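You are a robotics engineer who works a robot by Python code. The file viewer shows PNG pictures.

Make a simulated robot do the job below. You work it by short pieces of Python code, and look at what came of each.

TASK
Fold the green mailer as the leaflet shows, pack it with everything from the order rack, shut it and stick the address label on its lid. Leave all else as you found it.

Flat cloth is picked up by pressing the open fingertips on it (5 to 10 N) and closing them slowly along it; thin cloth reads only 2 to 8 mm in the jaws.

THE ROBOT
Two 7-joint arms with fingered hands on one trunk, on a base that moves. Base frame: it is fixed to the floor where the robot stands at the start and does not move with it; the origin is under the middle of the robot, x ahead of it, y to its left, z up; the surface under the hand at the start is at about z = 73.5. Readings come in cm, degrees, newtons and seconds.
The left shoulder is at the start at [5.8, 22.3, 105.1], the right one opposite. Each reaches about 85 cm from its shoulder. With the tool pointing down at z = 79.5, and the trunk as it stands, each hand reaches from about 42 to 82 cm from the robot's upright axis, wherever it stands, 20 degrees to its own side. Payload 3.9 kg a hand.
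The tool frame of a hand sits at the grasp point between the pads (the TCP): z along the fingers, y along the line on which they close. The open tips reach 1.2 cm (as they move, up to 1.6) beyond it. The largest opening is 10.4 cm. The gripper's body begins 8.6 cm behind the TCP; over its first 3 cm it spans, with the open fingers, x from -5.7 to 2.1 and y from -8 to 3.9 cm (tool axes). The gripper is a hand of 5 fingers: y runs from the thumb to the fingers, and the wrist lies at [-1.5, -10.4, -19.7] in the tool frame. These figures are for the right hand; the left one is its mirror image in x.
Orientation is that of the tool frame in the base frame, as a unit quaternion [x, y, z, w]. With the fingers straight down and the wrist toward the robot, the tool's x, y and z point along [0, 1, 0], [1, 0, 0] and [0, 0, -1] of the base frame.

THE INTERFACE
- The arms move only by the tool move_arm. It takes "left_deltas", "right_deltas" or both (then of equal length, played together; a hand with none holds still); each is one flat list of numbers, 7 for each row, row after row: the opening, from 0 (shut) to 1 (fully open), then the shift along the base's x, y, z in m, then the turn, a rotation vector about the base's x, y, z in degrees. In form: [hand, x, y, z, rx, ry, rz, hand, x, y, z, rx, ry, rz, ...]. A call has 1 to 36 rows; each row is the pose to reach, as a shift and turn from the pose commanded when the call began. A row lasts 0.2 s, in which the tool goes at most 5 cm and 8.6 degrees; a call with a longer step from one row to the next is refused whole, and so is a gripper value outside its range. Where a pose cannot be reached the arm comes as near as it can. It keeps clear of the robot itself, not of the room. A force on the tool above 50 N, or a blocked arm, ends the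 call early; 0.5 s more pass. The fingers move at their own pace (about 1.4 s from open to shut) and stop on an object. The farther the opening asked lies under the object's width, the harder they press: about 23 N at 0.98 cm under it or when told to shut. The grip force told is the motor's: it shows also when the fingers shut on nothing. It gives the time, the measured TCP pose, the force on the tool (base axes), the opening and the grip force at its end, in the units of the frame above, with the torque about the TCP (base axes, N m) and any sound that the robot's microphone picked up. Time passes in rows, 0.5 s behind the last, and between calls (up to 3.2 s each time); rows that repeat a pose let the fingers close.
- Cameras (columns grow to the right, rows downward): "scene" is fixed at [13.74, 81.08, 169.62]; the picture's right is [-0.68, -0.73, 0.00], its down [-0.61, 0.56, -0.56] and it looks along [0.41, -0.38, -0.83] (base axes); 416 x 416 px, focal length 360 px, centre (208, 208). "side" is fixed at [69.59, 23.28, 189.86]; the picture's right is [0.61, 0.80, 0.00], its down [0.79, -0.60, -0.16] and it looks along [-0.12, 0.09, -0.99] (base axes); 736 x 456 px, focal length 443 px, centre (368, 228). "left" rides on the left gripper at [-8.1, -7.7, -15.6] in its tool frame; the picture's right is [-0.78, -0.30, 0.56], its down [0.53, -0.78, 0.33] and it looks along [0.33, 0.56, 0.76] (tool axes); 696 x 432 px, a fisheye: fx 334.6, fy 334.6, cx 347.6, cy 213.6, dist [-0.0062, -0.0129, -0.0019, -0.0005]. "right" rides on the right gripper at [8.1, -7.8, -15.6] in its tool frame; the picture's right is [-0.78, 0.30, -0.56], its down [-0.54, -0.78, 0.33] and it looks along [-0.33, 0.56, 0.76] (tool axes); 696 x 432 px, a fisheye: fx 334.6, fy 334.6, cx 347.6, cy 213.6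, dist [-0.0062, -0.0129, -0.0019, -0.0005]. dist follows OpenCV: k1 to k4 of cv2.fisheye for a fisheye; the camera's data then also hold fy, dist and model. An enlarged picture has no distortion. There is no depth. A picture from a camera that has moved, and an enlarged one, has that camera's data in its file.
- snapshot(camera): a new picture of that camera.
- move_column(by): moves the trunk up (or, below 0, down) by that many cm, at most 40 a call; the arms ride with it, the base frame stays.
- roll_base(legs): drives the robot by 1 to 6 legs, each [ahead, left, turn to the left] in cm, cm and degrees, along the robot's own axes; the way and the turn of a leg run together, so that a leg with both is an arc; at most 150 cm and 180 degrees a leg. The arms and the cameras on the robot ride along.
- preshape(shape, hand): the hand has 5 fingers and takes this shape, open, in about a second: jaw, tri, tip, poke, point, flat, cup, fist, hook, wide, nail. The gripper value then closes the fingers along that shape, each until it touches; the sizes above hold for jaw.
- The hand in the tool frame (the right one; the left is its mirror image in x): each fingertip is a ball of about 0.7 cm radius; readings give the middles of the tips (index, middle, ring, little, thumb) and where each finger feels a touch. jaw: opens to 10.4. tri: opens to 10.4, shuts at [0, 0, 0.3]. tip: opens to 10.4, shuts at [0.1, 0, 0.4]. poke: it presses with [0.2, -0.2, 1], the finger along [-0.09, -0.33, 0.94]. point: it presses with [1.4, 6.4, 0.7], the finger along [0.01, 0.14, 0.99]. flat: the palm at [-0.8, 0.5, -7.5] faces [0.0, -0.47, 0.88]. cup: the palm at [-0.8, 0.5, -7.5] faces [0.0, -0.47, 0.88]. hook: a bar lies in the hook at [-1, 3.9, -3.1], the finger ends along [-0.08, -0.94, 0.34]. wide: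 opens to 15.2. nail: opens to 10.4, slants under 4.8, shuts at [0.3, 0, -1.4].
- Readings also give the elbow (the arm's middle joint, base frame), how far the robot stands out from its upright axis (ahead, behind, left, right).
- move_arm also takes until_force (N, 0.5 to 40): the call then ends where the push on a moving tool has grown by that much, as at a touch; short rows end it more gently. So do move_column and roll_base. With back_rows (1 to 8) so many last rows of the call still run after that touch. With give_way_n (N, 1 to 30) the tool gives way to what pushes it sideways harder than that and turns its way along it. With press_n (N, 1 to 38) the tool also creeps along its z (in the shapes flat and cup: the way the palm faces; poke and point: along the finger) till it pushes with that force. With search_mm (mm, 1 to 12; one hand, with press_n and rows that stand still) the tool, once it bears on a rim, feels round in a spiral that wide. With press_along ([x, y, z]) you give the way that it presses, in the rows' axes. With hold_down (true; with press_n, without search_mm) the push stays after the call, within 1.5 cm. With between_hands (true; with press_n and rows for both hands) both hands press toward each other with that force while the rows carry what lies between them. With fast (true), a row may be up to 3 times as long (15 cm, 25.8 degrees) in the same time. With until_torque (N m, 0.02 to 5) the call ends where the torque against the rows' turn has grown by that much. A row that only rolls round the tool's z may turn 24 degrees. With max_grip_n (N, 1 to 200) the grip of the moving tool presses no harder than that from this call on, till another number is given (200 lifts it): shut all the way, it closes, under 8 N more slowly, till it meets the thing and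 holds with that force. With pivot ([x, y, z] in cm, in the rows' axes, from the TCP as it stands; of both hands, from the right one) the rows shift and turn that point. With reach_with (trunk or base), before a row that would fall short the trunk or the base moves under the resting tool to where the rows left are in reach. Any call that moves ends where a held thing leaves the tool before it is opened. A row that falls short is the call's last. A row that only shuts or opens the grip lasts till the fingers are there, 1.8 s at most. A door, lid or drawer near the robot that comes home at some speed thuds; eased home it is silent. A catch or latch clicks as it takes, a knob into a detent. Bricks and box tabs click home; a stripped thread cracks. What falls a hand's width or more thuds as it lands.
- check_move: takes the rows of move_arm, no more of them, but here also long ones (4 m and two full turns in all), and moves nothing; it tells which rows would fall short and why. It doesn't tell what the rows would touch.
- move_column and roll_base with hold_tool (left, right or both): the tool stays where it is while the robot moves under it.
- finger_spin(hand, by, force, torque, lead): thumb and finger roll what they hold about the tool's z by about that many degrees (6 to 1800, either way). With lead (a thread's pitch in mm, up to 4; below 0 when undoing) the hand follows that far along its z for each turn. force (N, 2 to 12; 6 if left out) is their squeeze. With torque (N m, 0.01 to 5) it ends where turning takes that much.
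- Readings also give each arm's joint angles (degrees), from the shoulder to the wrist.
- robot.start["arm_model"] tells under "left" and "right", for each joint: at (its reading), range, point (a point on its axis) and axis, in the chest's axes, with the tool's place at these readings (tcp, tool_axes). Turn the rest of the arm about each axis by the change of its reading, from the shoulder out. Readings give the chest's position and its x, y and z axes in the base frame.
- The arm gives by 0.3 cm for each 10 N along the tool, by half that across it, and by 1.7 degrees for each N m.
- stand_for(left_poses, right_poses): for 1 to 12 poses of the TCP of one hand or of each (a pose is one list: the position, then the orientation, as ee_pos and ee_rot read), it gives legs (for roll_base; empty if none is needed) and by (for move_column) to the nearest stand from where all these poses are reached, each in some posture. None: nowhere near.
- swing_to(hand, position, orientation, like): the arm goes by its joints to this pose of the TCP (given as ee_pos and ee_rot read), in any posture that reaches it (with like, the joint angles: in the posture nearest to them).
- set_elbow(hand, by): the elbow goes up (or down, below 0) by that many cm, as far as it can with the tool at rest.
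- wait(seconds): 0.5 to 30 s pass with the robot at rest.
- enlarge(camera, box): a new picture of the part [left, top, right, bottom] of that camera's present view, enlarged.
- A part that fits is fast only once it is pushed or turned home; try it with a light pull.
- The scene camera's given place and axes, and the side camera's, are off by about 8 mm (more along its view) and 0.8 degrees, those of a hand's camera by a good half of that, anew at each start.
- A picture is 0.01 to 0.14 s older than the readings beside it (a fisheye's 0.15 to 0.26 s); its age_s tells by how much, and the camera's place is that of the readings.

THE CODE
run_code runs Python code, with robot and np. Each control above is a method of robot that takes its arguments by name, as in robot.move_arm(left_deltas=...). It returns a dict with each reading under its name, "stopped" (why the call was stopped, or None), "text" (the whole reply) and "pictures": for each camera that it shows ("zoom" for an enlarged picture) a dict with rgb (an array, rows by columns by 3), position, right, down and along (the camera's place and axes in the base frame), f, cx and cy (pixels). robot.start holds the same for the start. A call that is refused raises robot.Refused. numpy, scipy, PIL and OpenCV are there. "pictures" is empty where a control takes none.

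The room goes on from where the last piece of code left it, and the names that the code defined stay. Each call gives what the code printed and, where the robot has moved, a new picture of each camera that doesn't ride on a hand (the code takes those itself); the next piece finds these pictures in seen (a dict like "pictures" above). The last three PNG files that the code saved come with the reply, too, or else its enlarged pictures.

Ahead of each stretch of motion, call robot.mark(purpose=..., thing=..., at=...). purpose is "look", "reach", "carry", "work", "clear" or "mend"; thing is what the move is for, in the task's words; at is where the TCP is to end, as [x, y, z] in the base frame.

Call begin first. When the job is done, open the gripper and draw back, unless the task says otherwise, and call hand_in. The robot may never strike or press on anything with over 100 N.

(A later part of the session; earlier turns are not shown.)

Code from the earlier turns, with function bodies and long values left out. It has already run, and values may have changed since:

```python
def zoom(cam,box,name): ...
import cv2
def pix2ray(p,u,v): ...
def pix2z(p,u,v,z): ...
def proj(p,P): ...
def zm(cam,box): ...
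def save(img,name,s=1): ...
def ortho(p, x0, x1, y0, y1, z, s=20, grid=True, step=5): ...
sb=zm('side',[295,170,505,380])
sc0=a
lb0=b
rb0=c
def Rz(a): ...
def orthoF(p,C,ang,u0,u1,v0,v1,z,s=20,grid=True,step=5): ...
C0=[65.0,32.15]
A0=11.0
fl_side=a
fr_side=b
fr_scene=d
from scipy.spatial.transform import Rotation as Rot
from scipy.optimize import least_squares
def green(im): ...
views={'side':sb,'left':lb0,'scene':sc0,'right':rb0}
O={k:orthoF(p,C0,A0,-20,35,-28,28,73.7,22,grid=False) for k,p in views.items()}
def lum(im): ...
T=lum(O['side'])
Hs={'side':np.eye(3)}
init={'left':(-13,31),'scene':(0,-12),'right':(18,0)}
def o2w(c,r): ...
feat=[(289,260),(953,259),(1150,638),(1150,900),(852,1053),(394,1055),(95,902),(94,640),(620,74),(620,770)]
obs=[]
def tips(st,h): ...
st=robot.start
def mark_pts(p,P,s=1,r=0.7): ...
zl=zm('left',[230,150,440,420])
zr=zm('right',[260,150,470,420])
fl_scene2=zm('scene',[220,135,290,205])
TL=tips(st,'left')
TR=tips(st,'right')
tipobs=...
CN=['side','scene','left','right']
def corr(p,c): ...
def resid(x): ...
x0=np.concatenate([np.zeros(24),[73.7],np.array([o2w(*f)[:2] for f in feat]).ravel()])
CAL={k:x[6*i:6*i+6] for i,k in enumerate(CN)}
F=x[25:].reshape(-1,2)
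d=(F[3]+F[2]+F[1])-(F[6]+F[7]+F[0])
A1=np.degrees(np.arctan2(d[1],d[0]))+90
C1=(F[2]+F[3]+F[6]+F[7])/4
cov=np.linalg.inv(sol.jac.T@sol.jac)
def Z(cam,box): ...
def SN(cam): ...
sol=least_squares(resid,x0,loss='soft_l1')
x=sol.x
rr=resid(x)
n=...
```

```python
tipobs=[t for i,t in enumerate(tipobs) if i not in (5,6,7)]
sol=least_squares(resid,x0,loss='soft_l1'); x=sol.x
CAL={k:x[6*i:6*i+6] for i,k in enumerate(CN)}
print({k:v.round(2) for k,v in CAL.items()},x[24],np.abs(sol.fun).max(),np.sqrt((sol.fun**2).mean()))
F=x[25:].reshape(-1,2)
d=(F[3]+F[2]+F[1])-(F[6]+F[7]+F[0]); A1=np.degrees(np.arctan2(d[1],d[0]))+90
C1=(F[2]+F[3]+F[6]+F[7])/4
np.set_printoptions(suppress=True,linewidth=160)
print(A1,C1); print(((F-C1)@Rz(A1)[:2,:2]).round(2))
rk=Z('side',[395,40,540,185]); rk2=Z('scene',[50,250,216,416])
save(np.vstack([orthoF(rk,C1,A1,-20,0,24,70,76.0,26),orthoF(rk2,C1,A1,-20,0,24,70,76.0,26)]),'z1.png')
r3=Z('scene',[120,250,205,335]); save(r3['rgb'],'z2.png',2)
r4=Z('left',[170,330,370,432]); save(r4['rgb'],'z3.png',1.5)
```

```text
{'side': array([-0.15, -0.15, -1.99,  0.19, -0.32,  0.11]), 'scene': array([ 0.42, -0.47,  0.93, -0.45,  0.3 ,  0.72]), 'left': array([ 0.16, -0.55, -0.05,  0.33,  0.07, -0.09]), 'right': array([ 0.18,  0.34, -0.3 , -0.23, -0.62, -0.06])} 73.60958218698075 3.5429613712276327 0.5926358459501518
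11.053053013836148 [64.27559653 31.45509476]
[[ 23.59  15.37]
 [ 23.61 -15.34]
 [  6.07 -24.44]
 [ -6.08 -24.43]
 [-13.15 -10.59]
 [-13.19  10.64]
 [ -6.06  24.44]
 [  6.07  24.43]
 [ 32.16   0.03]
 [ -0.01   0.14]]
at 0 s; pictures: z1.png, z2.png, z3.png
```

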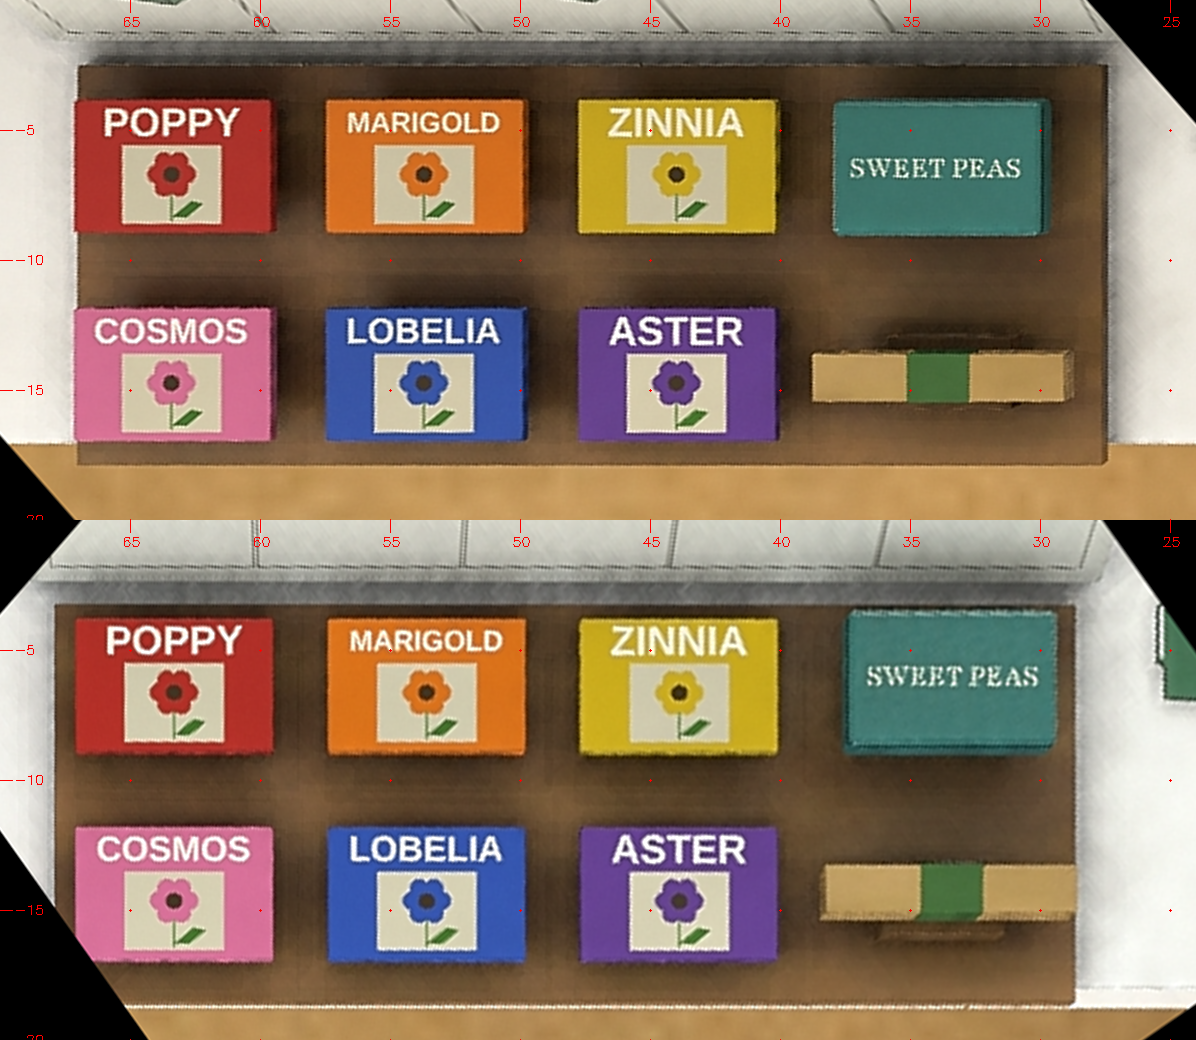

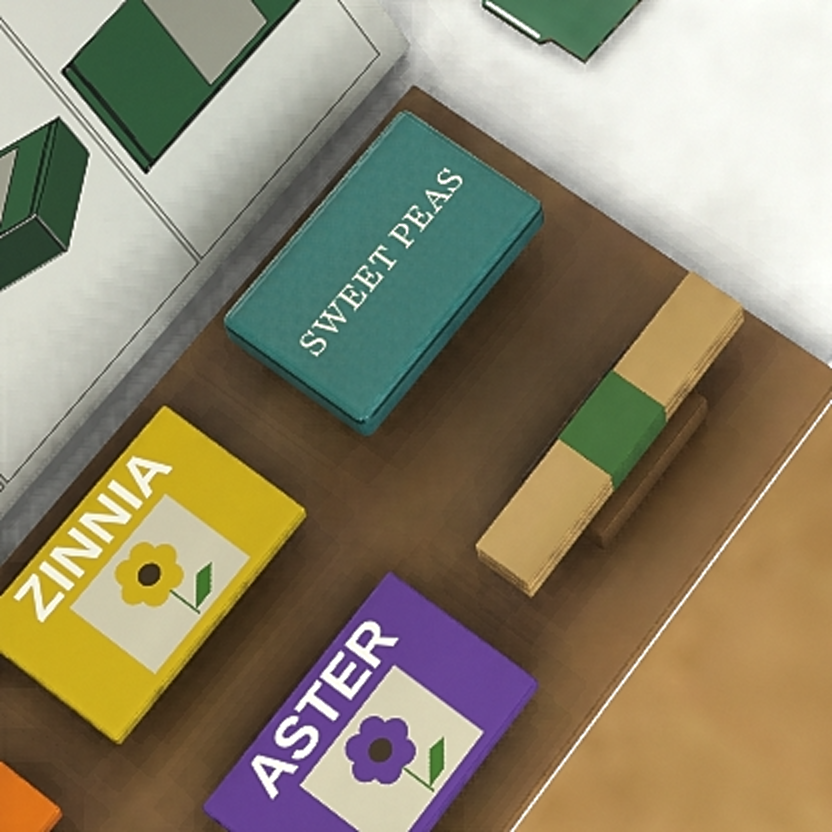

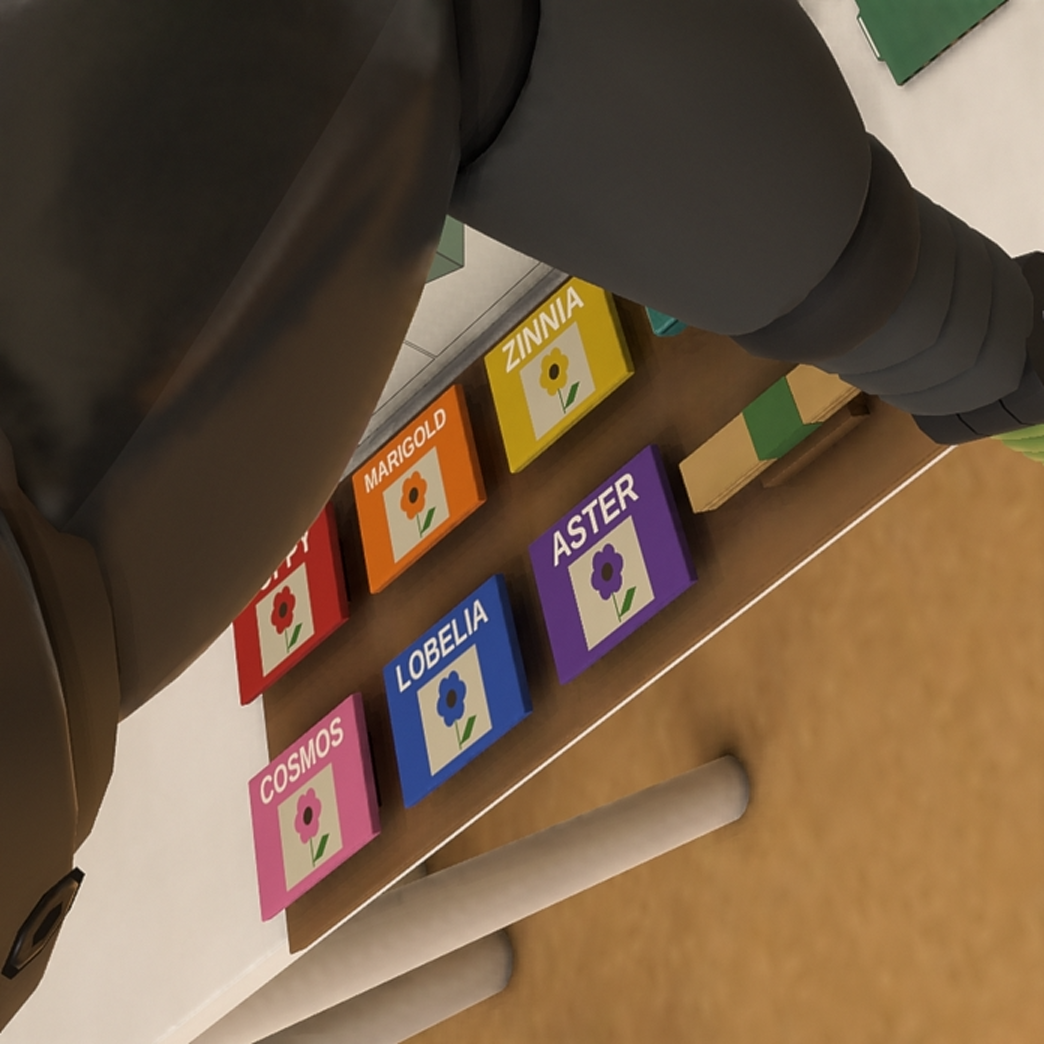

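```python
ZT=73.5
BOX={'C':np.array([*C1,ZT]),'A':A1}
def B2W(p): return Rz(BOX['A'])@np.asarray(p,float)+BOX['C']
def W2B(p): return (np.asarray(p,float)-BOX['C'])@Rz(BOX['A'])
def tri(*pp):
    A=np.zeros((3,3)); b=np.zeros(3)
    for p,uv in pp:
        d=pix2ray(p,*uv); M=np.eye(3)-np.outer(d,d); A+=M; b+=M@p['position']
    P=np.linalg.solve(A,b)
    e=[np.linalg.norm(np.cross(P-p['position'],pix2ray(p,*uv))) for p,uv in pp]
    return P,max(e)
S0=corr(robot.start['pictures']['side'],CAL['side']); SC0=corr(robot.start['pictures']['scene'],CAL['scene'])
for nm,a,b in [('leaflet top R',(521,201),(103,177)),('leaflet bottom R',(446,184),(160,257)),('monitor corner',(565,261),(70,157)),('label corner nearL',(261,333),(292,132)),('disp top farL',(312,361),(254,118))]:
    P,e=tri((S0,a),(SC0,b)); print(nm,W2B(P).round(1),round(e,2))
AM=robot.start['arm_model']
def fk(h,q,full=False):
    m=AM[h]; Rm=np.eye(3); t=np.zeros(3); pts=[]; axs=[]
    for i in range(7):
        ax=np.array(m['axis'][i]); pt=np.array(m['point'][i])
        pts.append(Rm@pt+t); axs.append(Rm@ax)
        Ri=Rot.from_rotvec(ax*np.radians(q[i]-m['at'][i])).as_matrix()
        t=t+Rm@(pt-Ri@pt); Rm=Rm@Ri
    p=Rm@np.array(m['tcp'])+t; Rt=Rm@np.array(m['tool_axes']).T
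    return (p,Rt,np.array(pts),np.array(axs)) if full else (p,Rt)
def ik(h,p,Rt,q0,chest,iters=60):
    cp,cR=chest; p=cR.T@(p-cp); Rt=cR.T@Rt
    rg=np.array(AM[h]['range']); q=np.array(q0,float); mid=rg.mean(1); half=(rg[:,1]-rg[:,0])/2
    for it in range(iters):
        pp,RR,pts,axs=fk(h,q,True)
        e=np.concatenate([(p-pp)/30,Rot.from_matrix(Rt@RR.T).as_rotvec()])
        J=np.vstack([np.cross(axs,pp-pts).T/30,axs.T])
        Ji=J.T@np.linalg.inv(J@J.T+1e-3*np.eye(6))
        n=np.linalg.norm(e); 
        if n<2e-3 and it>3: break
        if n>0.3: e=e*0.3/n
        g=-0.05*((q-mid)/half)**5
        q=np.clip(q+np.degrees(Ji@e+(np.eye(7)-Ji@J)@g),rg[:,0]+2,rg[:,1]-2)
    pp,RR,pts,axs=fk(h,q,True)
    return q,np.linalg.norm(p-pp),np.degrees(Rot.from_matrix(Rt@RR.T).magnitude()),pts@cR.T+cp
def chest_of(st): return np.array(st['chest position']),np.array(st['chest axes']).T
def ori(yaw=0,pitch=0,roll=0):
    # in box frame. yaw 0: fingers down, wrist toward the robot; pitch>0 tips z toward the heading (wrist lower); roll about the heading
    R0=np.array([[0,1,0],[1,0,0],[0,0,-1.]]).T
    return Rz(yaw)@Rot.from_euler('x',roll,degrees=True).as_matrix()@Rot.from_euler('y',-pitch,degrees=True).as_matrix()@R0
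def chest_for(du,dv=0,dz=0):
    cp,cR=chest_of(robot.start); o=B2W([du,dv,0]); o[2]=0
    return o+Rz(BOX['A'])@(cp-np.array([-0.15,-0.28,0]))+np.array([0,0,dz]),Rz(BOX['A'])@cR
tests=[('left',[0,3,1],ori(-45,0)),('left',[0,5,1],ori(-90,0)),('right',[-9,-2,5],ori(30,35)),('right',[-8,-2,5],ori(45,35)),('right',[18,-15,1],ori(90,30)),('right',[18,-15,1],ori(70,30)),('right',[9,-8,5],ori(90,20)),
('right',[0,-30,1],ori(90,30)),('right',[-1,-10,3],ori(90,0)),('left',[-1,10,3],ori(-90,0)),('left',[-6,63,2],ori(0,0)),('left',[-14,33,2],ori(0,0)),('right',[-3,-37,8],ori(0,80)),('right',[-5,0,8],ori(0,70)),('right',[6,0,22],ori(0,0))]
for du,dz in [(-50,0),(-54,0),(-54,8)]:
    ch=chest_for(du,0,dz); print(du,dz)
    for h,p,Rb in tests:
        q,ep,er,pts=ik(h,B2W(p),Rz(BOX['A'])@Rb,AM[h]['at'],ch,150)
        print(' ',h,p,q.round(0),round(ep,1),round(er,1),'elb',W2B(pts[3]).round(0),'wr',W2B(pts[5]).round(0))
```

```text
leaflet top R [13.7 27.3 26. ] 0.25
leaflet bottom R [-1.6 27.9  0.4] 0.05
monitor corner [29.9 25.2 20.9] 0.16
label corner nearL [-11.1 -33.2   6.6] 0.15
disp top farL [  2.6 -29.6   8.4] 0.17
-50 0
  left [0, 3, 1] [ 55.  26. -53. 107.  44. -75.  15.] 0.0 0.0 elb [-22.  36.  11.] wr [-6. 11. 21.]
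  left [0, 5, 1] [ 58.  25. -48.  90.  77. -81. -43.] 0.0 0.0 elb [-20.  35.  13.] wr [ 1. 15. 21.]
  right [-9, -2, 5] [   3.   13.  -29.  140. -162.   55. -170.] 5.8 18.1 elb [-46. -29.  -1.] wr [-26. -14.  16.]
  right [-8, -2, 5] [  24.   39.  -43.  133. -162.   41. -157.] 0.2 0.8 elb [-36. -42.   6.] wr [-21. -17.  15.]
  right [18, -15, 1] [  75.   14.  -25.   25.  -85.   89. -170.] 11.3 102.9 elb [-14. -29.  20.] wr [ 16. -31.  17.]
  right [18, -15, 1] [  80.   12.  -21.    5.  -85.   75. -170.] 6.6 110.5 elb [-13. -28.  23.] wr [ 15. -34.  13.]
  right [9, -8, 5] [  71.   15.  -35.   46.  -87.   84. -170.] 5.8 85.9 elb [-15. -30.  18.] wr [ 14. -24.  21.]
  right [0, -30, 1] [  62.   31.  -16.   32.  -84.  105. -170.] 7.4 111.4 elb [-20. -39.  16.] wr [  8. -49.  12.]
  right [-1, -10, 3] [  69.   36.  -60.   92.  -89.   74. -170.] 3.7 54.8 elb [-20. -40.  18.] wr [  2. -20.  23.]
  left [-1, 10, 3] [ 57.  31. -42.  95.  81. -85. -44.] 0.0 0.0 elb [-22.  38.  13.] wr [ 0. 20. 23.]
  left [-6, 63, 2] [-18.  79.  22.  79.  94. -47. -20.] 0.0 0.0 elb [-45.  55.  26.] wr [-16.  64.  22.]
  left [-14, 33, 2] [-16.  60.  14. 141.  40. -72.  39.] 0.0 0.0 elb [-49.  51.  17.] wr [-24.  34.  22.]
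  right [-3, -37, 8] [ 115.   16. -145.  142. -162.  113.   10.] 23.5 58.2 elb [-13. -30.  38.] wr [-26. -13.  17.]
  right [-5, 0, 8] [ 106.  -21. -145.  116. -153.  113.  -10.] 7.2 27.7 elb [-14.  -9.  33.] wr [-28.   2.   9.]
  right [6, 0, 22] [  97.   15.  -68.   94. -128.  101. -112.] 0.0 0.0 elb [-12. -29.  31.] wr [-4. -2. 42.]
-54 0
  left [0, 3, 1] [ 58.  24. -53.  98.  47. -72.  10.] 0.0 0.0 elb [-24.  34.  12.] wr [-6. 11. 21.]
  left [0, 5, 1] [ 63.  21. -48.  79.  78. -81. -49.] 0.0 0.0 elb [-22.  33.  14.] wr [ 1. 15. 21.]
  right [-9, -2, 5] [  10.   14.  -29.  133. -162.   54. -170.] 4.5 13.6 elb [-46. -29.  -0.] wr [-26. -13.  16.]
  right [-8, -2, 5] [  36.   42.  -52.  126. -162.   36. -149.] 0.0 0.1 elb [-36. -43.   9.] wr [-21. -17.  15.]
  right [18, -15, 1] [  84.    9.  -28.   10.  -85.   88. -170.] 15.0 107.1 elb [-16. -26.  25.] wr [ 14. -30.  20.]
  right [18, -15, 1] [  71.   15.  -24.   29.  -86.   73. -170.] 8.8 94.4 elb [-19. -30.  18.] wr [ 11. -32.  15.]
  right [9, -8, 5] [  84.    7.  -37.   13.  -84.   84. -170.] 6.3 104.0 elb [-16. -25.  24.] wr [ 14. -25.  20.]
  right [0, -30, 1] [  77.   26.  -25.    7.  -84.  104. -170.] 7.6 124.0 elb [-20. -36.  22.] wr [  6. -49.  12.]
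  right [-1, -10, 3] [  71.   31.  -58.   79.  -89.   77. -170.] 4.1 61.5 elb [-22. -37.  19.] wr [  2. -20.  23.]
  left [-1, 10, 3] [ 61.  27. -43.  84.  81. -85. -50.] 0.0 0.0 elb [-24.  36.  14.] wr [ 0. 20. 23.]
  left [-6, 63, 2] [ 18.  76.  -6.  72.  88. -52. -21.] 0.0 0.0 elb [-45.  54.  24.] wr [-16.  64.  22.]
  left [-14, 33, 2] [ -1.  69.  -1. 134.  41. -68.  45.] 0.0 0.0 elb [-48.  53.  20.] wr [-24.  34.  22.]
  right [-3, -37, 8] [  70.   85. -119.  142. -162.  113.  -70.] 37.2 108.9 elb [-45. -55.  29.] wr [-36. -31.  12.]
  right [-5, 0, 8] [ 106.  -21. -145.  112. -162.  113.  -17.] 8.6 21.6 elb [-18.  -9.  33.] wr [-30.   3.   8.]
  right [6, 0, 22] [  97.   13.  -68.   85. -129.   96. -118.] 0.0 0.0 elb [-16. -28.  31.] wr [-4. -2. 42.]
-54 8
  left [0, 3, 1] [ 51.  23. -55.  91.  42. -62.   6.] 0.0 0.1 elb [-27.  34.  17.] wr [-6. 11. 21.]
  left [0, 5, 1] [ 57.  19. -50.  72.  76. -74. -57.] 0.0 0.0 elb [-24.  32.  19.] wr [ 1. 15. 21.]
  right [-9, -2, 5] [   3.   14.  -28.  122. -162.   38. -170.] 4.1 17.6 elb [-50. -29.   8.] wr [-25. -13.  16.]
  right [-8, -2, 5] [  24.   37.  -47.  116. -162.   25. -162.] 0.1 0.5 elb [-40. -41.  14.] wr [-21. -17.  15.]
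  right [18, -15, 1] [  74.   11.  -29.   41.  -86.   85. -169.] 26.3 88.3 elb [-18. -28.  27.] wr [ 12. -24.  31.]
  right [18, -15, 1] [  77.    9.  -22.    8.  -85.   73. -170.] 13.5 109.2 elb [-17. -26.  29.] wr [ 11. -30.  19.]
  right [9, -8, 5] [  76.    6.  -37.   15.  -85.   80. -170.] 6.6 108.2 elb [-17. -25.  28.] wr [ 12. -24.  20.]
  right [0, -30, 1] [  71.   25.  -22.    4.  -87.  101. -170.] 8.6 130.8 elb [-21. -35.  27.] wr [  4. -48.  14.]
  right [-1, -10, 3] [  67.   28.  -62.   71.  -89.   69. -170.] 4.7 70.0 elb [-23. -36.  24.] wr [  3. -20.  23.]
  left [-1, 10, 3] [ 55.  26. -46.  78.  78. -78. -58.] 0.0 0.0 elb [-26.  36.  20.] wr [ 0. 20. 23.]
  left [-6, 63, 2] [ 21.  69. -14.  64.  88. -45. -27.] 0.0 0.0 elb [-44.  53.  28.] wr [-16.  64.  22.]
  left [-14, 33, 2] [ -4.  62. -10. 127.  29. -60.  44.] 0.1 0.0 elb [-50.  51.  24.] wr [-25.  35.  22.]
  right [-3, -37, 8] [ 102.   10. -145.  118. -162.  113.   19.] 23.5 59.8 elb [-16. -27.  39.] wr [-24.  -9.  16.]
  right [-5, 0, 8] [  92.  -21. -145.   99. -162.  113.  -17.] 8.7 25.3 elb [-18.  -9.  34.] wr [-30.   6.  11.]
  right [6, 0, 22] [  89.   14.  -72.   88. -136.   90. -115.] 0.0 0.0 elb [-16. -28.  34.] wr [-4. -2. 42.]
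at 0 s; pictures: none, as the robot has not moved
```

```python
seedR=[60,30,-45,95,60,-80,20]
for du,dz in [(-52,0),(-52,8)]:
    ch=chest_for(du,0,dz); print(du,dz)
    for h,p,Rb in tests:
        if h=='left': continue
        for sd in ([60,30,-45,95,60,-80,20],[60,30,-45,95,-120,80,120],):
            q,ep,er,pts=ik(h,B2W(p),Rz(BOX['A'])@Rb,sd,ch,150)
            print(' ',h,p,q.round(0),round(ep,1),round(er,1),'elb',W2B(pts[3]).round(0),'wr',W2B(pts[5]).round(0))
def quat(Rb): return list(Rot.from_matrix(Rz(BOX['A'])@Rb).as_quat())
print(robot.stand_for(left_poses=[list(B2W([0,3,1]))+quat(ori(-45))],right_poses=[list(B2W([18,-15,1]))+quat(ori(90,30)),list(B2W([-13,-2,1]))+quat(ori(30,30))]))
```

```text
-52 0
  right [-9, -2, 5] [ 24.  34. -50. 135.  -9. -55.  43.] 0.0 0.0 elb [-38. -39.   5.] wr [-25. -13.  15.]
  right [-9, -2, 5] [  -6.  -20.  -11.  135. -162.   60.  143.] 0.6 1.8 elb [-52. -11.   2.] wr [-25. -13.  15.]
  right [-8, -2, 5] [ 27.  39. -44. 130.  20. -40.  22.] 0.0 0.0 elb [-37. -41.   7.] wr [-21. -17.  15.]
  right [-8, -2, 5] [  12.   18.  -22.  130. -147.   52.  169.] 0.0 0.0 elb [-43. -32.   0.] wr [-21. -17.  15.]
  right [18, -15, 1] [ 168.  -21.  -67.    4.   77. -103. -170.] 80.9 151.9 elb [-36.  -9.  60.] wr [-25.   2.  86.]
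  right [18, -15, 1] [ 168.  -21.  -16.    4.  -62.  108. -170.] 96.3 35.2 elb [-37. -10.  61.] wr [-26.   1.  87.]
  right [18, -15, 1] [ 74.  15. -32.  18. 104. -73. -93.] 0.0 0.0 elb [-16. -30.  20.] wr [ 13. -33.  13.]
  right [18, -15, 1] [ 74.  14. -24.  18. -84.  74.  87.] 0.0 0.0 elb [-16. -29.  19.] wr [ 13. -33.  13.]
  right [9, -8, 5] [ 68.  20. -40.  55.  99. -81. -73.] 0.0 0.0 elb [-19. -32.  17.] wr [ 10. -25.  20.]
  right [9, -8, 5] [ 66.  18. -33.  55. -88.  84. 108.] 0.0 0.0 elb [-19. -31.  16.] wr [ 10. -25.  20.]
  right [0, -30, 1] [ 52.  44. -28.  55. 117. -96. -93.] 0.0 0.0 elb [-28. -44.  15.] wr [  1. -49.  13.]
  right [0, -30, 1] [ 51.  42. -25.  55. -66.  97.  87.] 0.0 0.0 elb [-28. -44.  14.] wr [  1. -49.  13.]
  right [-1, -10, 3] [ 62.  32. -48.  90.  85. -81. -47.] 0.0 0.0 elb [-23. -38.  15.] wr [  0. -20.  23.]
  right [-1, -10, 3] [  57.   28.  -39.   90. -101.   88.  132.] 0.0 0.0 elb [-23. -36.  13.] wr [  1. -20.  23.]
  right [-3, -37, 8] [ -6.  10.  23. 107. -24.  28.  44.] 0.0 0.0 elb [-53. -28.   0.] wr [-24. -39.   1.]
  right [-3, -37, 8] [ -10.   54.  -14.  107. -109.  -51.  152.] 0.0 0.0 elb [-51. -48.  12.] wr [-24. -39.   1.]
  right [-5, 0, 8] [ 14.  12. -57. 112. -91. -57.  84.] 0.0 0.0 elb [-42. -27.  -1.] wr [-27.  -2.   5.]
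  right [-5, 0, 8] [ -13.  -21.  -25.  112. -155.  -17.  125.] 0.0 0.0 elb [-56. -10.   3.] wr [-27.  -2.   5.]
  right [6, 0, 22] [  87.    9.  -54.   90.   38. -107.   57.] 0.0 0.1 elb [-14. -25.  26.] wr [-4. -2. 42.]
  right [6, 0, 22] [  67.  -13.  -23.   96. -162.  113.  170.] 5.2 48.2 elb [-18. -14.  16.] wr [-6. -3. 41.]
-52 8
  right [-9, -2, 5] [ 13.  31. -47. 124. -17. -39.  42.] 0.0 0.0 elb [-43. -37.  11.] wr [-25. -13.  15.]
  right [-9, -2, 5] [  -8.   -2.  -17.  124. -162.   39.  155.] 0.0 0.1 elb [-54. -20.   8.] wr [-25. -13.  15.]
  right [-8, -2, 5] [ 19.  37. -45. 119.  16. -26.  17.] 0.0 0.0 elb [-40. -40.  13.] wr [-21. -17.  15.]
  right [-8, -2, 5] [   6.   21.  -26.  119. -143.   36.  161.] 0.0 0.0 elb [-46. -33.   9.] wr [-21. -17.  15.]
  right [18, -15, 1] [ 168.  -21.  -66.    4.   78. -105. -170.] 87.6 150.4 elb [-36.  -9.  68.] wr [-25.   2.  94.]
  right [18, -15, 1] [ 168.  -21.  -52.    4.  -99.   88. -170.] 89.9 57.5 elb [-36.  -9.  68.] wr [-26.   2.  94.]
  right [18, -15, 1] [ 168.  -21.  -34.    4.   87. -113. -170.] 90.0 161.2 elb [-36.  -9.  68.] wr [-26.   2.  95.]
  right [18, -15, 1] [ 168.  -21.  -39.    4.  -87.  113. -170.] 89.1 35.3 elb [-36.  -9.  68.] wr [-26.   2.  94.]
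  right [9, -8, 5] [ 65.  17. -42.  44.  99. -77. -84.] 0.0 0.0 elb [-19. -30.  23.] wr [ 10. -25.  20.]
  right [9, -8, 5] [ 63.  15. -35.  44. -88.  80.  96.] 0.0 0.0 elb [-19. -29.  22.] wr [ 10. -25.  20.]
  right [0, -30, 1] [  53.   37.  -32.   39.  114.  -96. -107.] 0.0 0.0 elb [-27. -41.  21.] wr [  1. -49.  13.]
  right [0, -30, 1] [ 52.  37. -29.  39. -68.  97.  73.] 0.0 0.0 elb [-27. -41.  21.] wr [  1. -49.  13.]
  right [-1, -10, 3] [ 56.  31. -51.  84.  82. -74. -55.] 0.0 0.0 elb [-24. -38.  21.] wr [  0. -20.  23.]
  right [-1, -10, 3] [  51.   27.  -42.   84. -104.   80.  124.] 0.0 0.0 elb [-25. -36.  18.] wr [  1. -20.  23.]
  right [-3, -37, 8] [ -3.   7.  23.  91. -20.  42.  35.] 0.0 0.0 elb [-51. -27.   8.] wr [-24. -39.   1.]
  right [-3, -37, 8] [  -2.   48.  -26.   91. -118.  -59.  160.] 0.0 0.0 elb [-49. -46.  17.] wr [-24. -39.   1.]
  right [-5, 0, 8] [   6.    7.  -49.   98. -110.  -51.  104.] 0.0 0.0 elb [-47. -24.   7.] wr [-27.  -2.   5.]
  right [-5, 0, 8] [ -10.  -15.  -24.   98. -159.  -30.  135.] 0.0 0.0 elb [-55. -13.   9.] wr [-27.  -2.   5.]
  right [6, 0, 22] [  77.   10.  -57.   93.   31. -101.   58.] 0.0 0.0 elb [-16. -26.  28.] wr [-4. -2. 42.]
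  right [6, 0, 22] [  54.  -12.  -24.  101. -162.  104.  170.] 7.7 48.5 elb [-23. -14.  18.] wr [-7. -3. 41.]
{'stopped': None, 'text': 'legs: [[37.5, 45.0, 0.0], [0.0, 0.0, 15.0]]\nby: 0.0', 'legs': [[37.5, 45.0, 0.0], [0.0, 0.0, 15.0]], 'by': 0.0, 'pictures': {}}
at 0 s; pictures: scene, side
```

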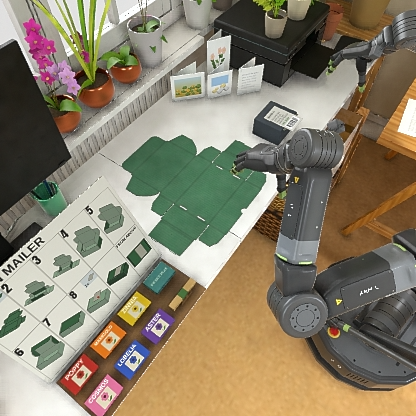

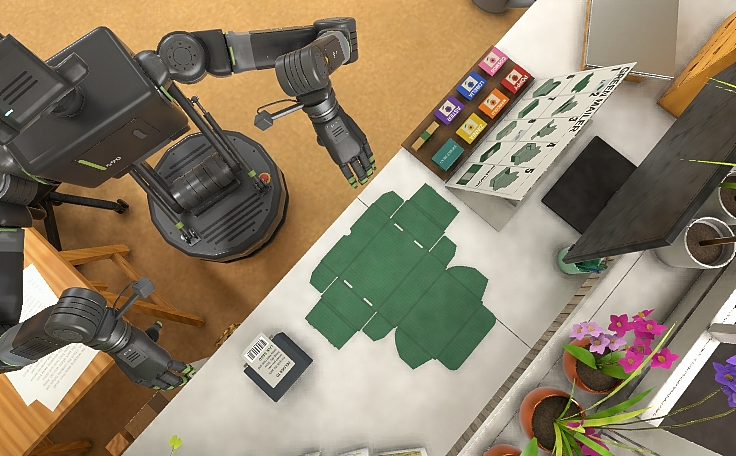

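```python
DESK=dict(BOX)
ST=dict(robot.start); CMD={}; GR={'left':1.0,'right':1.0}
def meas(h): return np.array(ST[h+'_ee_pos'],float),Rot.from_quat(ST[h+'_ee_rot']).as_matrix()
def sync(*hs):
    for h in hs or ('left','right'): CMD[h]=meas(h)
sync()
def upd(r):
    ST.update({k:v for k,v in r.items() if k!='pictures'}); global LAST; LAST=r; return r
def eul(Rw):
    Rb=Rz(BOX['A']).T@Rw; M=Rb@ori().T; a=Rot.from_matrix(M).as_euler('ZXY',degrees=True); return np.array([a[0],-a[2],a[1]])
def show(*hs):
    r=LAST
    extra={k:v for k,v in r.items() if k not in robot.start and k!='pictures'}
    print('t',r.get('time_s'),'stopped:',r.get('stopped'),extra)
    for h in hs or ('left','right'):
        p,Rm=meas(h)
        print(h,'B',W2B(p).round(2),'ypr',eul(Rm).round(1),'F',(np.array(ST[h+'_wrist_force'])@Rz(BOX['A'])).round(1),'w',ST[h+'_width'],'gf',ST[h+'_grasp_force'],'q',np.round(ST[h+'_joint angles']).astype(int))
def btips(h): return np.array([W2B(t) for t in tips(ST,h)])
robot.mark(purpose='reach',thing='the green mailer',at=[48.7,64.5,102.5])
r=upd(robot.roll_base(legs=[[15.4,20.4,11.05]])); sync(); print(r['text']); show()
print(W2B([*ST['robot x, y, heading'][:2],0]))
```

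```text
time_s: 2.3
left_ee_pos: [48.74, 64.47, 102.5]
left_ee_rot: [0.637, 0.771, -0.003, 0.0]
left_wrist_force: [1.3, 0.4, -0.4]
left_ft_torque: [-0.04, 0.0, 0.02]
left_width: 10.38
left_grasp_force: 0.1
left_shape: jaw
left_fingertips: [[-0.61, 5.8, 0.32], [1.06, 5.9, 0.41], [2.77, 6.07, -0.02], [4.28, 5.67, -1.9], [0.0, -5.86, 0.21]]
left_joint angles: [69.8, 65.4, -14.1, 120.0, 75.2, -110.3, 35.5]
left_elbow: [21.93, 75.86, 99.84]
right_ee_pos: [68.25, 17.35, 98.86]
right_ee_rot: [0.636, 0.771, -0.002, 0.0]
right_wrist_force: [0.5, -0.1, 0.0]
right_ft_torque: [-0.01, -0.01, 0.03]
right_width: 10.36
right_grasp_force: 0.0
right_shape: jaw
right_fingertips: [[0.57, 5.75, 0.28], [-1.09, 5.89, 0.49], [-2.86, 5.86, -0.03], [-4.27, 5.72, -1.86], [-0.03, -5.9, 0.19]]
right_joint angles: [93.8, 36.6, -56.5, 109.1, -120.6, 104.1, -121.5]
right_elbow: [53.13, -12.01, 103.29]
trunk travel left (down, up): [-17.5, 21.6]
robot x, y, heading: [12.87, 21.49, 11.0]
stands out: [61.0, 42.3, 59.9, 47.9]
chest position: [15.14, 21.92, 105.63]
chest axes: [[0.9681, 0.1853, -0.1687], [-0.1883, 0.9821, -0.0015], [0.1654, 0.0333, 0.9857]]
t 2.3 stopped: None {}
left B [-8.92 35.38 29.  ] ypr [-0.2 -0.3 -0.2] F [ 1.4  0.1 -0.4] w 10.38 gf 0.1 q [  70   65  -14  120   75 -110   36]
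right B [  1.2  -14.61  25.36] ypr [-0.1 -0.2 -0.1] F [ 0.5 -0.2  0. ] w 10.36 gf 0.0 q [  94   37  -56  109 -121  104 -122]
[-52.36251354   0.07512741 -73.5       ]
at 2 s; pictures: scene, side
```

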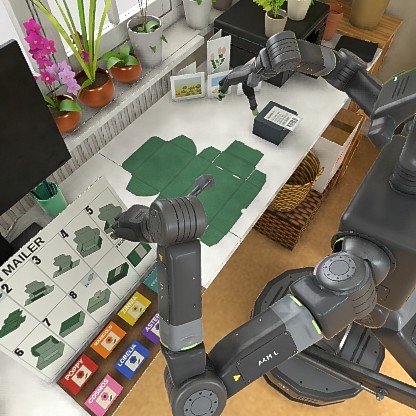

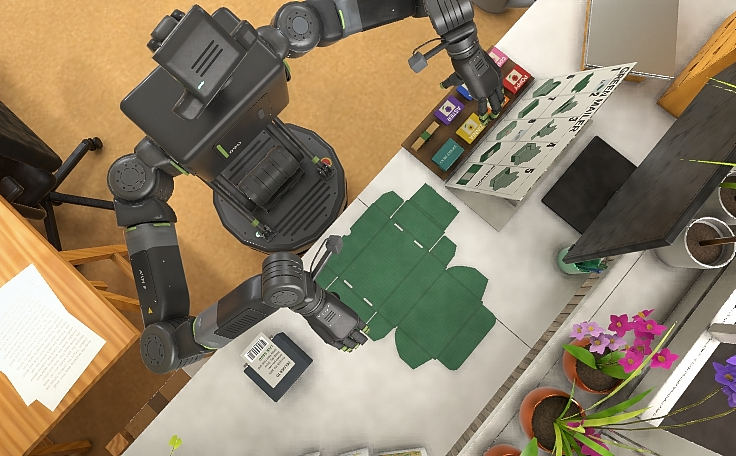

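```python
pT=[13,-18,16]; RT=ori(75,10)
q,ep,er,pts=ik('right',B2W(pT),Rz(BOX['A'])@RT,seedR,chest_of(ST),150); print(q.round(),ep,er,W2B(pts[3]).round())
q0=np.array(ST['right_joint angles']); cp,cR=chest_of(ST)
for s in np.linspace(0,1,9):
    p,Rt,pts,_=fk('right',q0+(q-q0)*s,True); print(s,W2B(cR@p+cp).round(),W2B(cR@pts[3]+cp).round(),W2B(cR@pts[5]+cp).round())
robot.mark(purpose='reach',thing='back wall of the green mailer',at=list(B2W(pT).round(1)))
try:
    r=upd(robot.swing_to(hand='right',position=list(B2W(pT)),orientation=quat(RT),like=list(q))); sync('right'); show('right')
except robot.Refused as e: print('refused',e)
```

```text
[ 82.  26. -39.  54.  90. -87. -57.] 0.009551166041440871 0.007902355993925577 [-17. -36.  24.]
0.0 [  1. -15.  25.] [-19. -41.  30.] [ -9. -16.  45.]
0.125 [-2. -3. 29.] [-19. -40.  29.] [ -6. -18.  45.]
0.25 [-3.  3. 40.] [-19. -39.  28.] [ -3. -19.  45.]
0.375 [ 3. -1. 53.] [-18. -39.  28.] [ -0. -21.  44.]
0.5 [ 14. -11.  58.] [-18. -38.  27.] [  3. -23.  43.]
0.625 [ 25. -22.  51.] [-18. -38.  26.] [  5. -25.  41.]
0.75 [ 29. -27.  35.] [-18. -37.  25.] [  7. -27.  39.]
0.875 [ 24. -24.  21.] [-18. -36.  25.] [  9. -30.  37.]
1.0 [ 13. -18.  16.] [-17. -36.  24.] [ 11. -32.  34.]
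t 8.7 stopped: None {}
right B [ 13.12 -17.89  15.86] ypr [75.3  9.9 -0. ] F [ 0.1 -0.6  0.4] w 10.36 gf 0.0 q [ 81  26 -38  54  89 -87 -57]
at 9 s; pictures: scene, side
```

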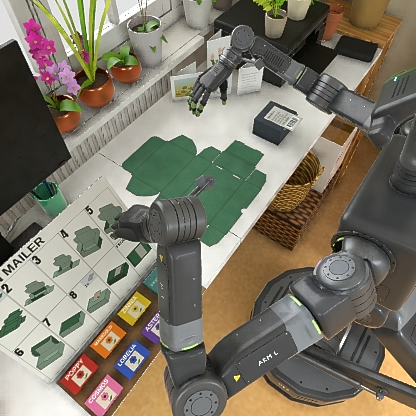

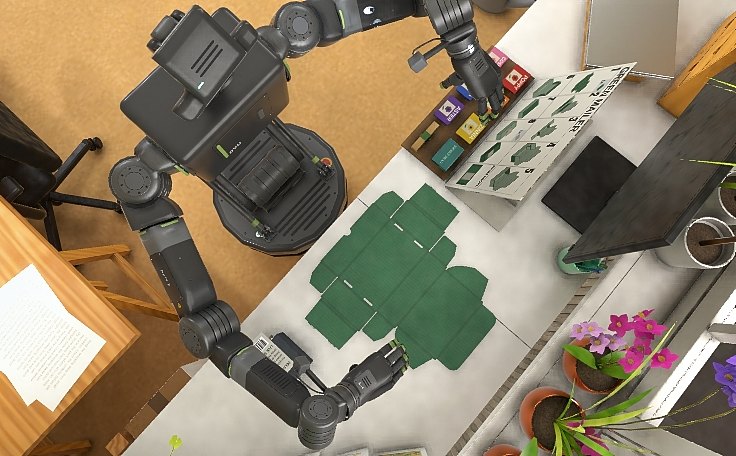

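```python
from scipy.interpolate import PchipInterpolator
from scipy.spatial.transform import Slerp
def W(p,Rb): return B2W(p),Rz(BOX['A'])@Rb
def plan(h,wps,step=3.5,rstep=7.0,ease=True,nmin=1,start=None,n=None):
    """wps: list of (p_box,R_box,grip); smooth path from the commanded pose; returns rows of (p,R,g) in the base frame"""
    p0,R0=start[:2] if start else CMD[h]; g0=start[2] if start else GR[h]
    P=[p0]; Rs=[R0]; G=[g0]
    for w in wps:
        p,Rm=W(w[0],w[1]); P.append(p); Rs.append(Rm); G.append(G[-1] if len(w)<3 or w[2] is None else w[2])
    P=np.array(P); RR=Rot.from_matrix(np.array(Rs))
    d=[max(np.linalg.norm(P[i+1]-P[i])/step,np.degrees((RR[i+1]*RR[i].inv()).magnitude())/rstep,abs(G[i+1]-G[i])*7*min(1,3.5/step),1e-3) for i in range(len(P)-1)]
    s=np.concatenate([[0],np.cumsum(d)])
    N=n or max(nmin,int(np.ceil(s[-1]+(1.5 if ease else 0))))
    while True:
        t=np.arange(1,N+1)/N
        if ease and N>3:
            v=np.minimum(1,np.minimum(np.arange(1,N+1),np.arange(N,0,-1))/2.2); t=np.cumsum(v)/v.sum()
        t=np.clip(t*s[-1],0,s[-1])
        pp=PchipInterpolator(s,P)(t); rr=Slerp(s,RR)(t); gg=np.interp(t,s,G)
        dp=np.linalg.norm(np.diff(np.vstack([p0,pp]),axis=0),axis=1).max()
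        ra=Rot.concatenate([RR[0],rr]); dr=np.degrees((ra[1:]*ra[:-1].inv()).magnitude()).max()
        if dp<4.85 and dr<8.4: break
        N+=1
    return [(pp[i],rr[i].as_matrix(),float(gg[i])) for i in range(N)]
def deltas(h,rows):
    p0,R0=CMD[h]; out=[]
    for p,Rm,g in rows: out+=[float(np.clip(g,0,1))]+[float(a) for a in (p-p0)/100]+[float(a) for a in np.degrees(Rot.from_matrix(Rm@R0.T).as_rotvec())]
    return out
def pad(rows,n): return rows+[rows[-1]]*(n-len(rows))
def chk(left=None,right=None):
    kw={}; n=max(len(left or []),len(right or [])); idx=np.unique(np.linspace(0,n-1,min(n,36)).round().astype(int))
    for h,rows in (('left',left),('right',right)):
        if rows: rows=pad(rows,n); kw[h+'_deltas']=deltas(h,[rows[i] for i in idx])
    t=robot.check_move(**kw)['text']; print('check:',t); return t
def run(left=None,right=None,**kw):
    n=max(len(left or []),len(right or [])); R_={h:pad(r,n) for h,r in (('left',left),('right',right)) if r}
    nch=int(np.ceil(n/36)); ed=np.linspace(0,n,nch+1).round().astype(int)
    for a,b in zip(ed[:-1],ed[1:]):
        r=upd(robot.move_arm(**{h+'_deltas':deltas(h,rows[a:b]) for h,rows in R_.items()},**kw))
        for h,rows in R_.items():
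            GR[h]=rows[b-1][2]; CMD[h]=rows[b-1][:2]
            if r['stopped'] or 'press_n' in kw or 'give_way_n' in kw or np.linalg.norm(meas(h)[0]-CMD[h][0])>1.0: sync(h)
        if r['stopped']: break
    return r
def shape(h,s):
    r=upd(robot.preshape(shape=s,hand=h)); GR[h]=1.0; print(h,s,ST[h+'_fingertips'],ST[h+'_width']); return r
def mk(purpose,thing,p): robot.mark(purpose=purpose,thing=thing,at=[float(a) for a in B2W(p).round(1)])
mk('reach','floor of the green mailer',[-2,2,6])
shape('left','poke'); shape('right','nail')
l=plan('left',[([-6,16,20],ori(-20,8)),([-2,2,6],ori(-35,15))])
rr_=plan('right',[([16,-16,7],ori(75,10),0.42)],n=len(l))
chk(l,rr_)
r=run(l,rr_); show(); print(ST['left_fingertips'],ST['right_fingertips'])
a=Z('left',[330,60,600,300]); b=Z('right',[250,160,450,400]); c=Z('scene',[160,100,240,180])
save(a['rgb'],'z1.png',1.5); save(b['rgb'],'z2.png',1.5); save(c['rgb'],'z3.png',2)
```

```text
left poke [[-0.14, 0.59, 0.57], [0.89, -0.42, -4.55], [2.45, -0.74, -5.27], [3.84, -0.89, -5.71], [-1.12, 0.2, -3.9]] 0.01
right nail [[0.09, 5.79, 0.32], [-0.93, -0.44, -4.62], [-2.52, -0.73, -5.3], [-3.62, -0.9, -5.64], [-0.03, -5.9, 0.19]] 10.34
check: every row is in reach
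left fingertips at the last pose, as now bent (base frame): [[61.9, 32.5, 79.4], [60.7, 34.3, 84.1], [60.9, 36.0, 84.8], [61.0, 37.2, 85.4], [60.3, 32.9, 83.5]]
right fingertips at the last pose, as now bent (base frame): [[83.4, 24.4, 81.4], [83.8, 17.4, 85.1], [85.3, 16.9, 85.7], [86.4, 16.5, 86.1], [82.5, 12.9, 79.4]]
t 15.2 stopped: None {"left joints allow a turn about the tool's z of": [210.0, -80.0], "right joints allow a turn about the tool's z of": [170.0, -10.0]}
left B [-2.23  1.72  6.18] ypr [-34.9  14.9  -0.1] F [-0.4  0.2  0.7] w 0.01 gf 0.0 q [ 56  32 -57 120  30 -68  37]
right B [ 15.93 -16.04   7.03] ypr [74.8  9.9  0.2] F [ 0.   0.6 -0.7] w 4.32 gf 0.0 q [ 79  19 -39  39  86 -80 -68]
[[-0.24, 0.06, 0.33], [0.87, -0.38, -4.71], [2.46, -0.74, -5.49], [3.74, -0.85, -6.14], [-0.68, -0.29, -4.08]] [[0.07, 2.81, -1.37], [-0.91, -0.38, -4.67], [-2.49, -0.63, -5.53], [-3.62, -0.83, -6.14], [0.18, -3.02, -1.44]]
at 15 s; pictures: scene, side, z1.png, z2.png, z3.png
```

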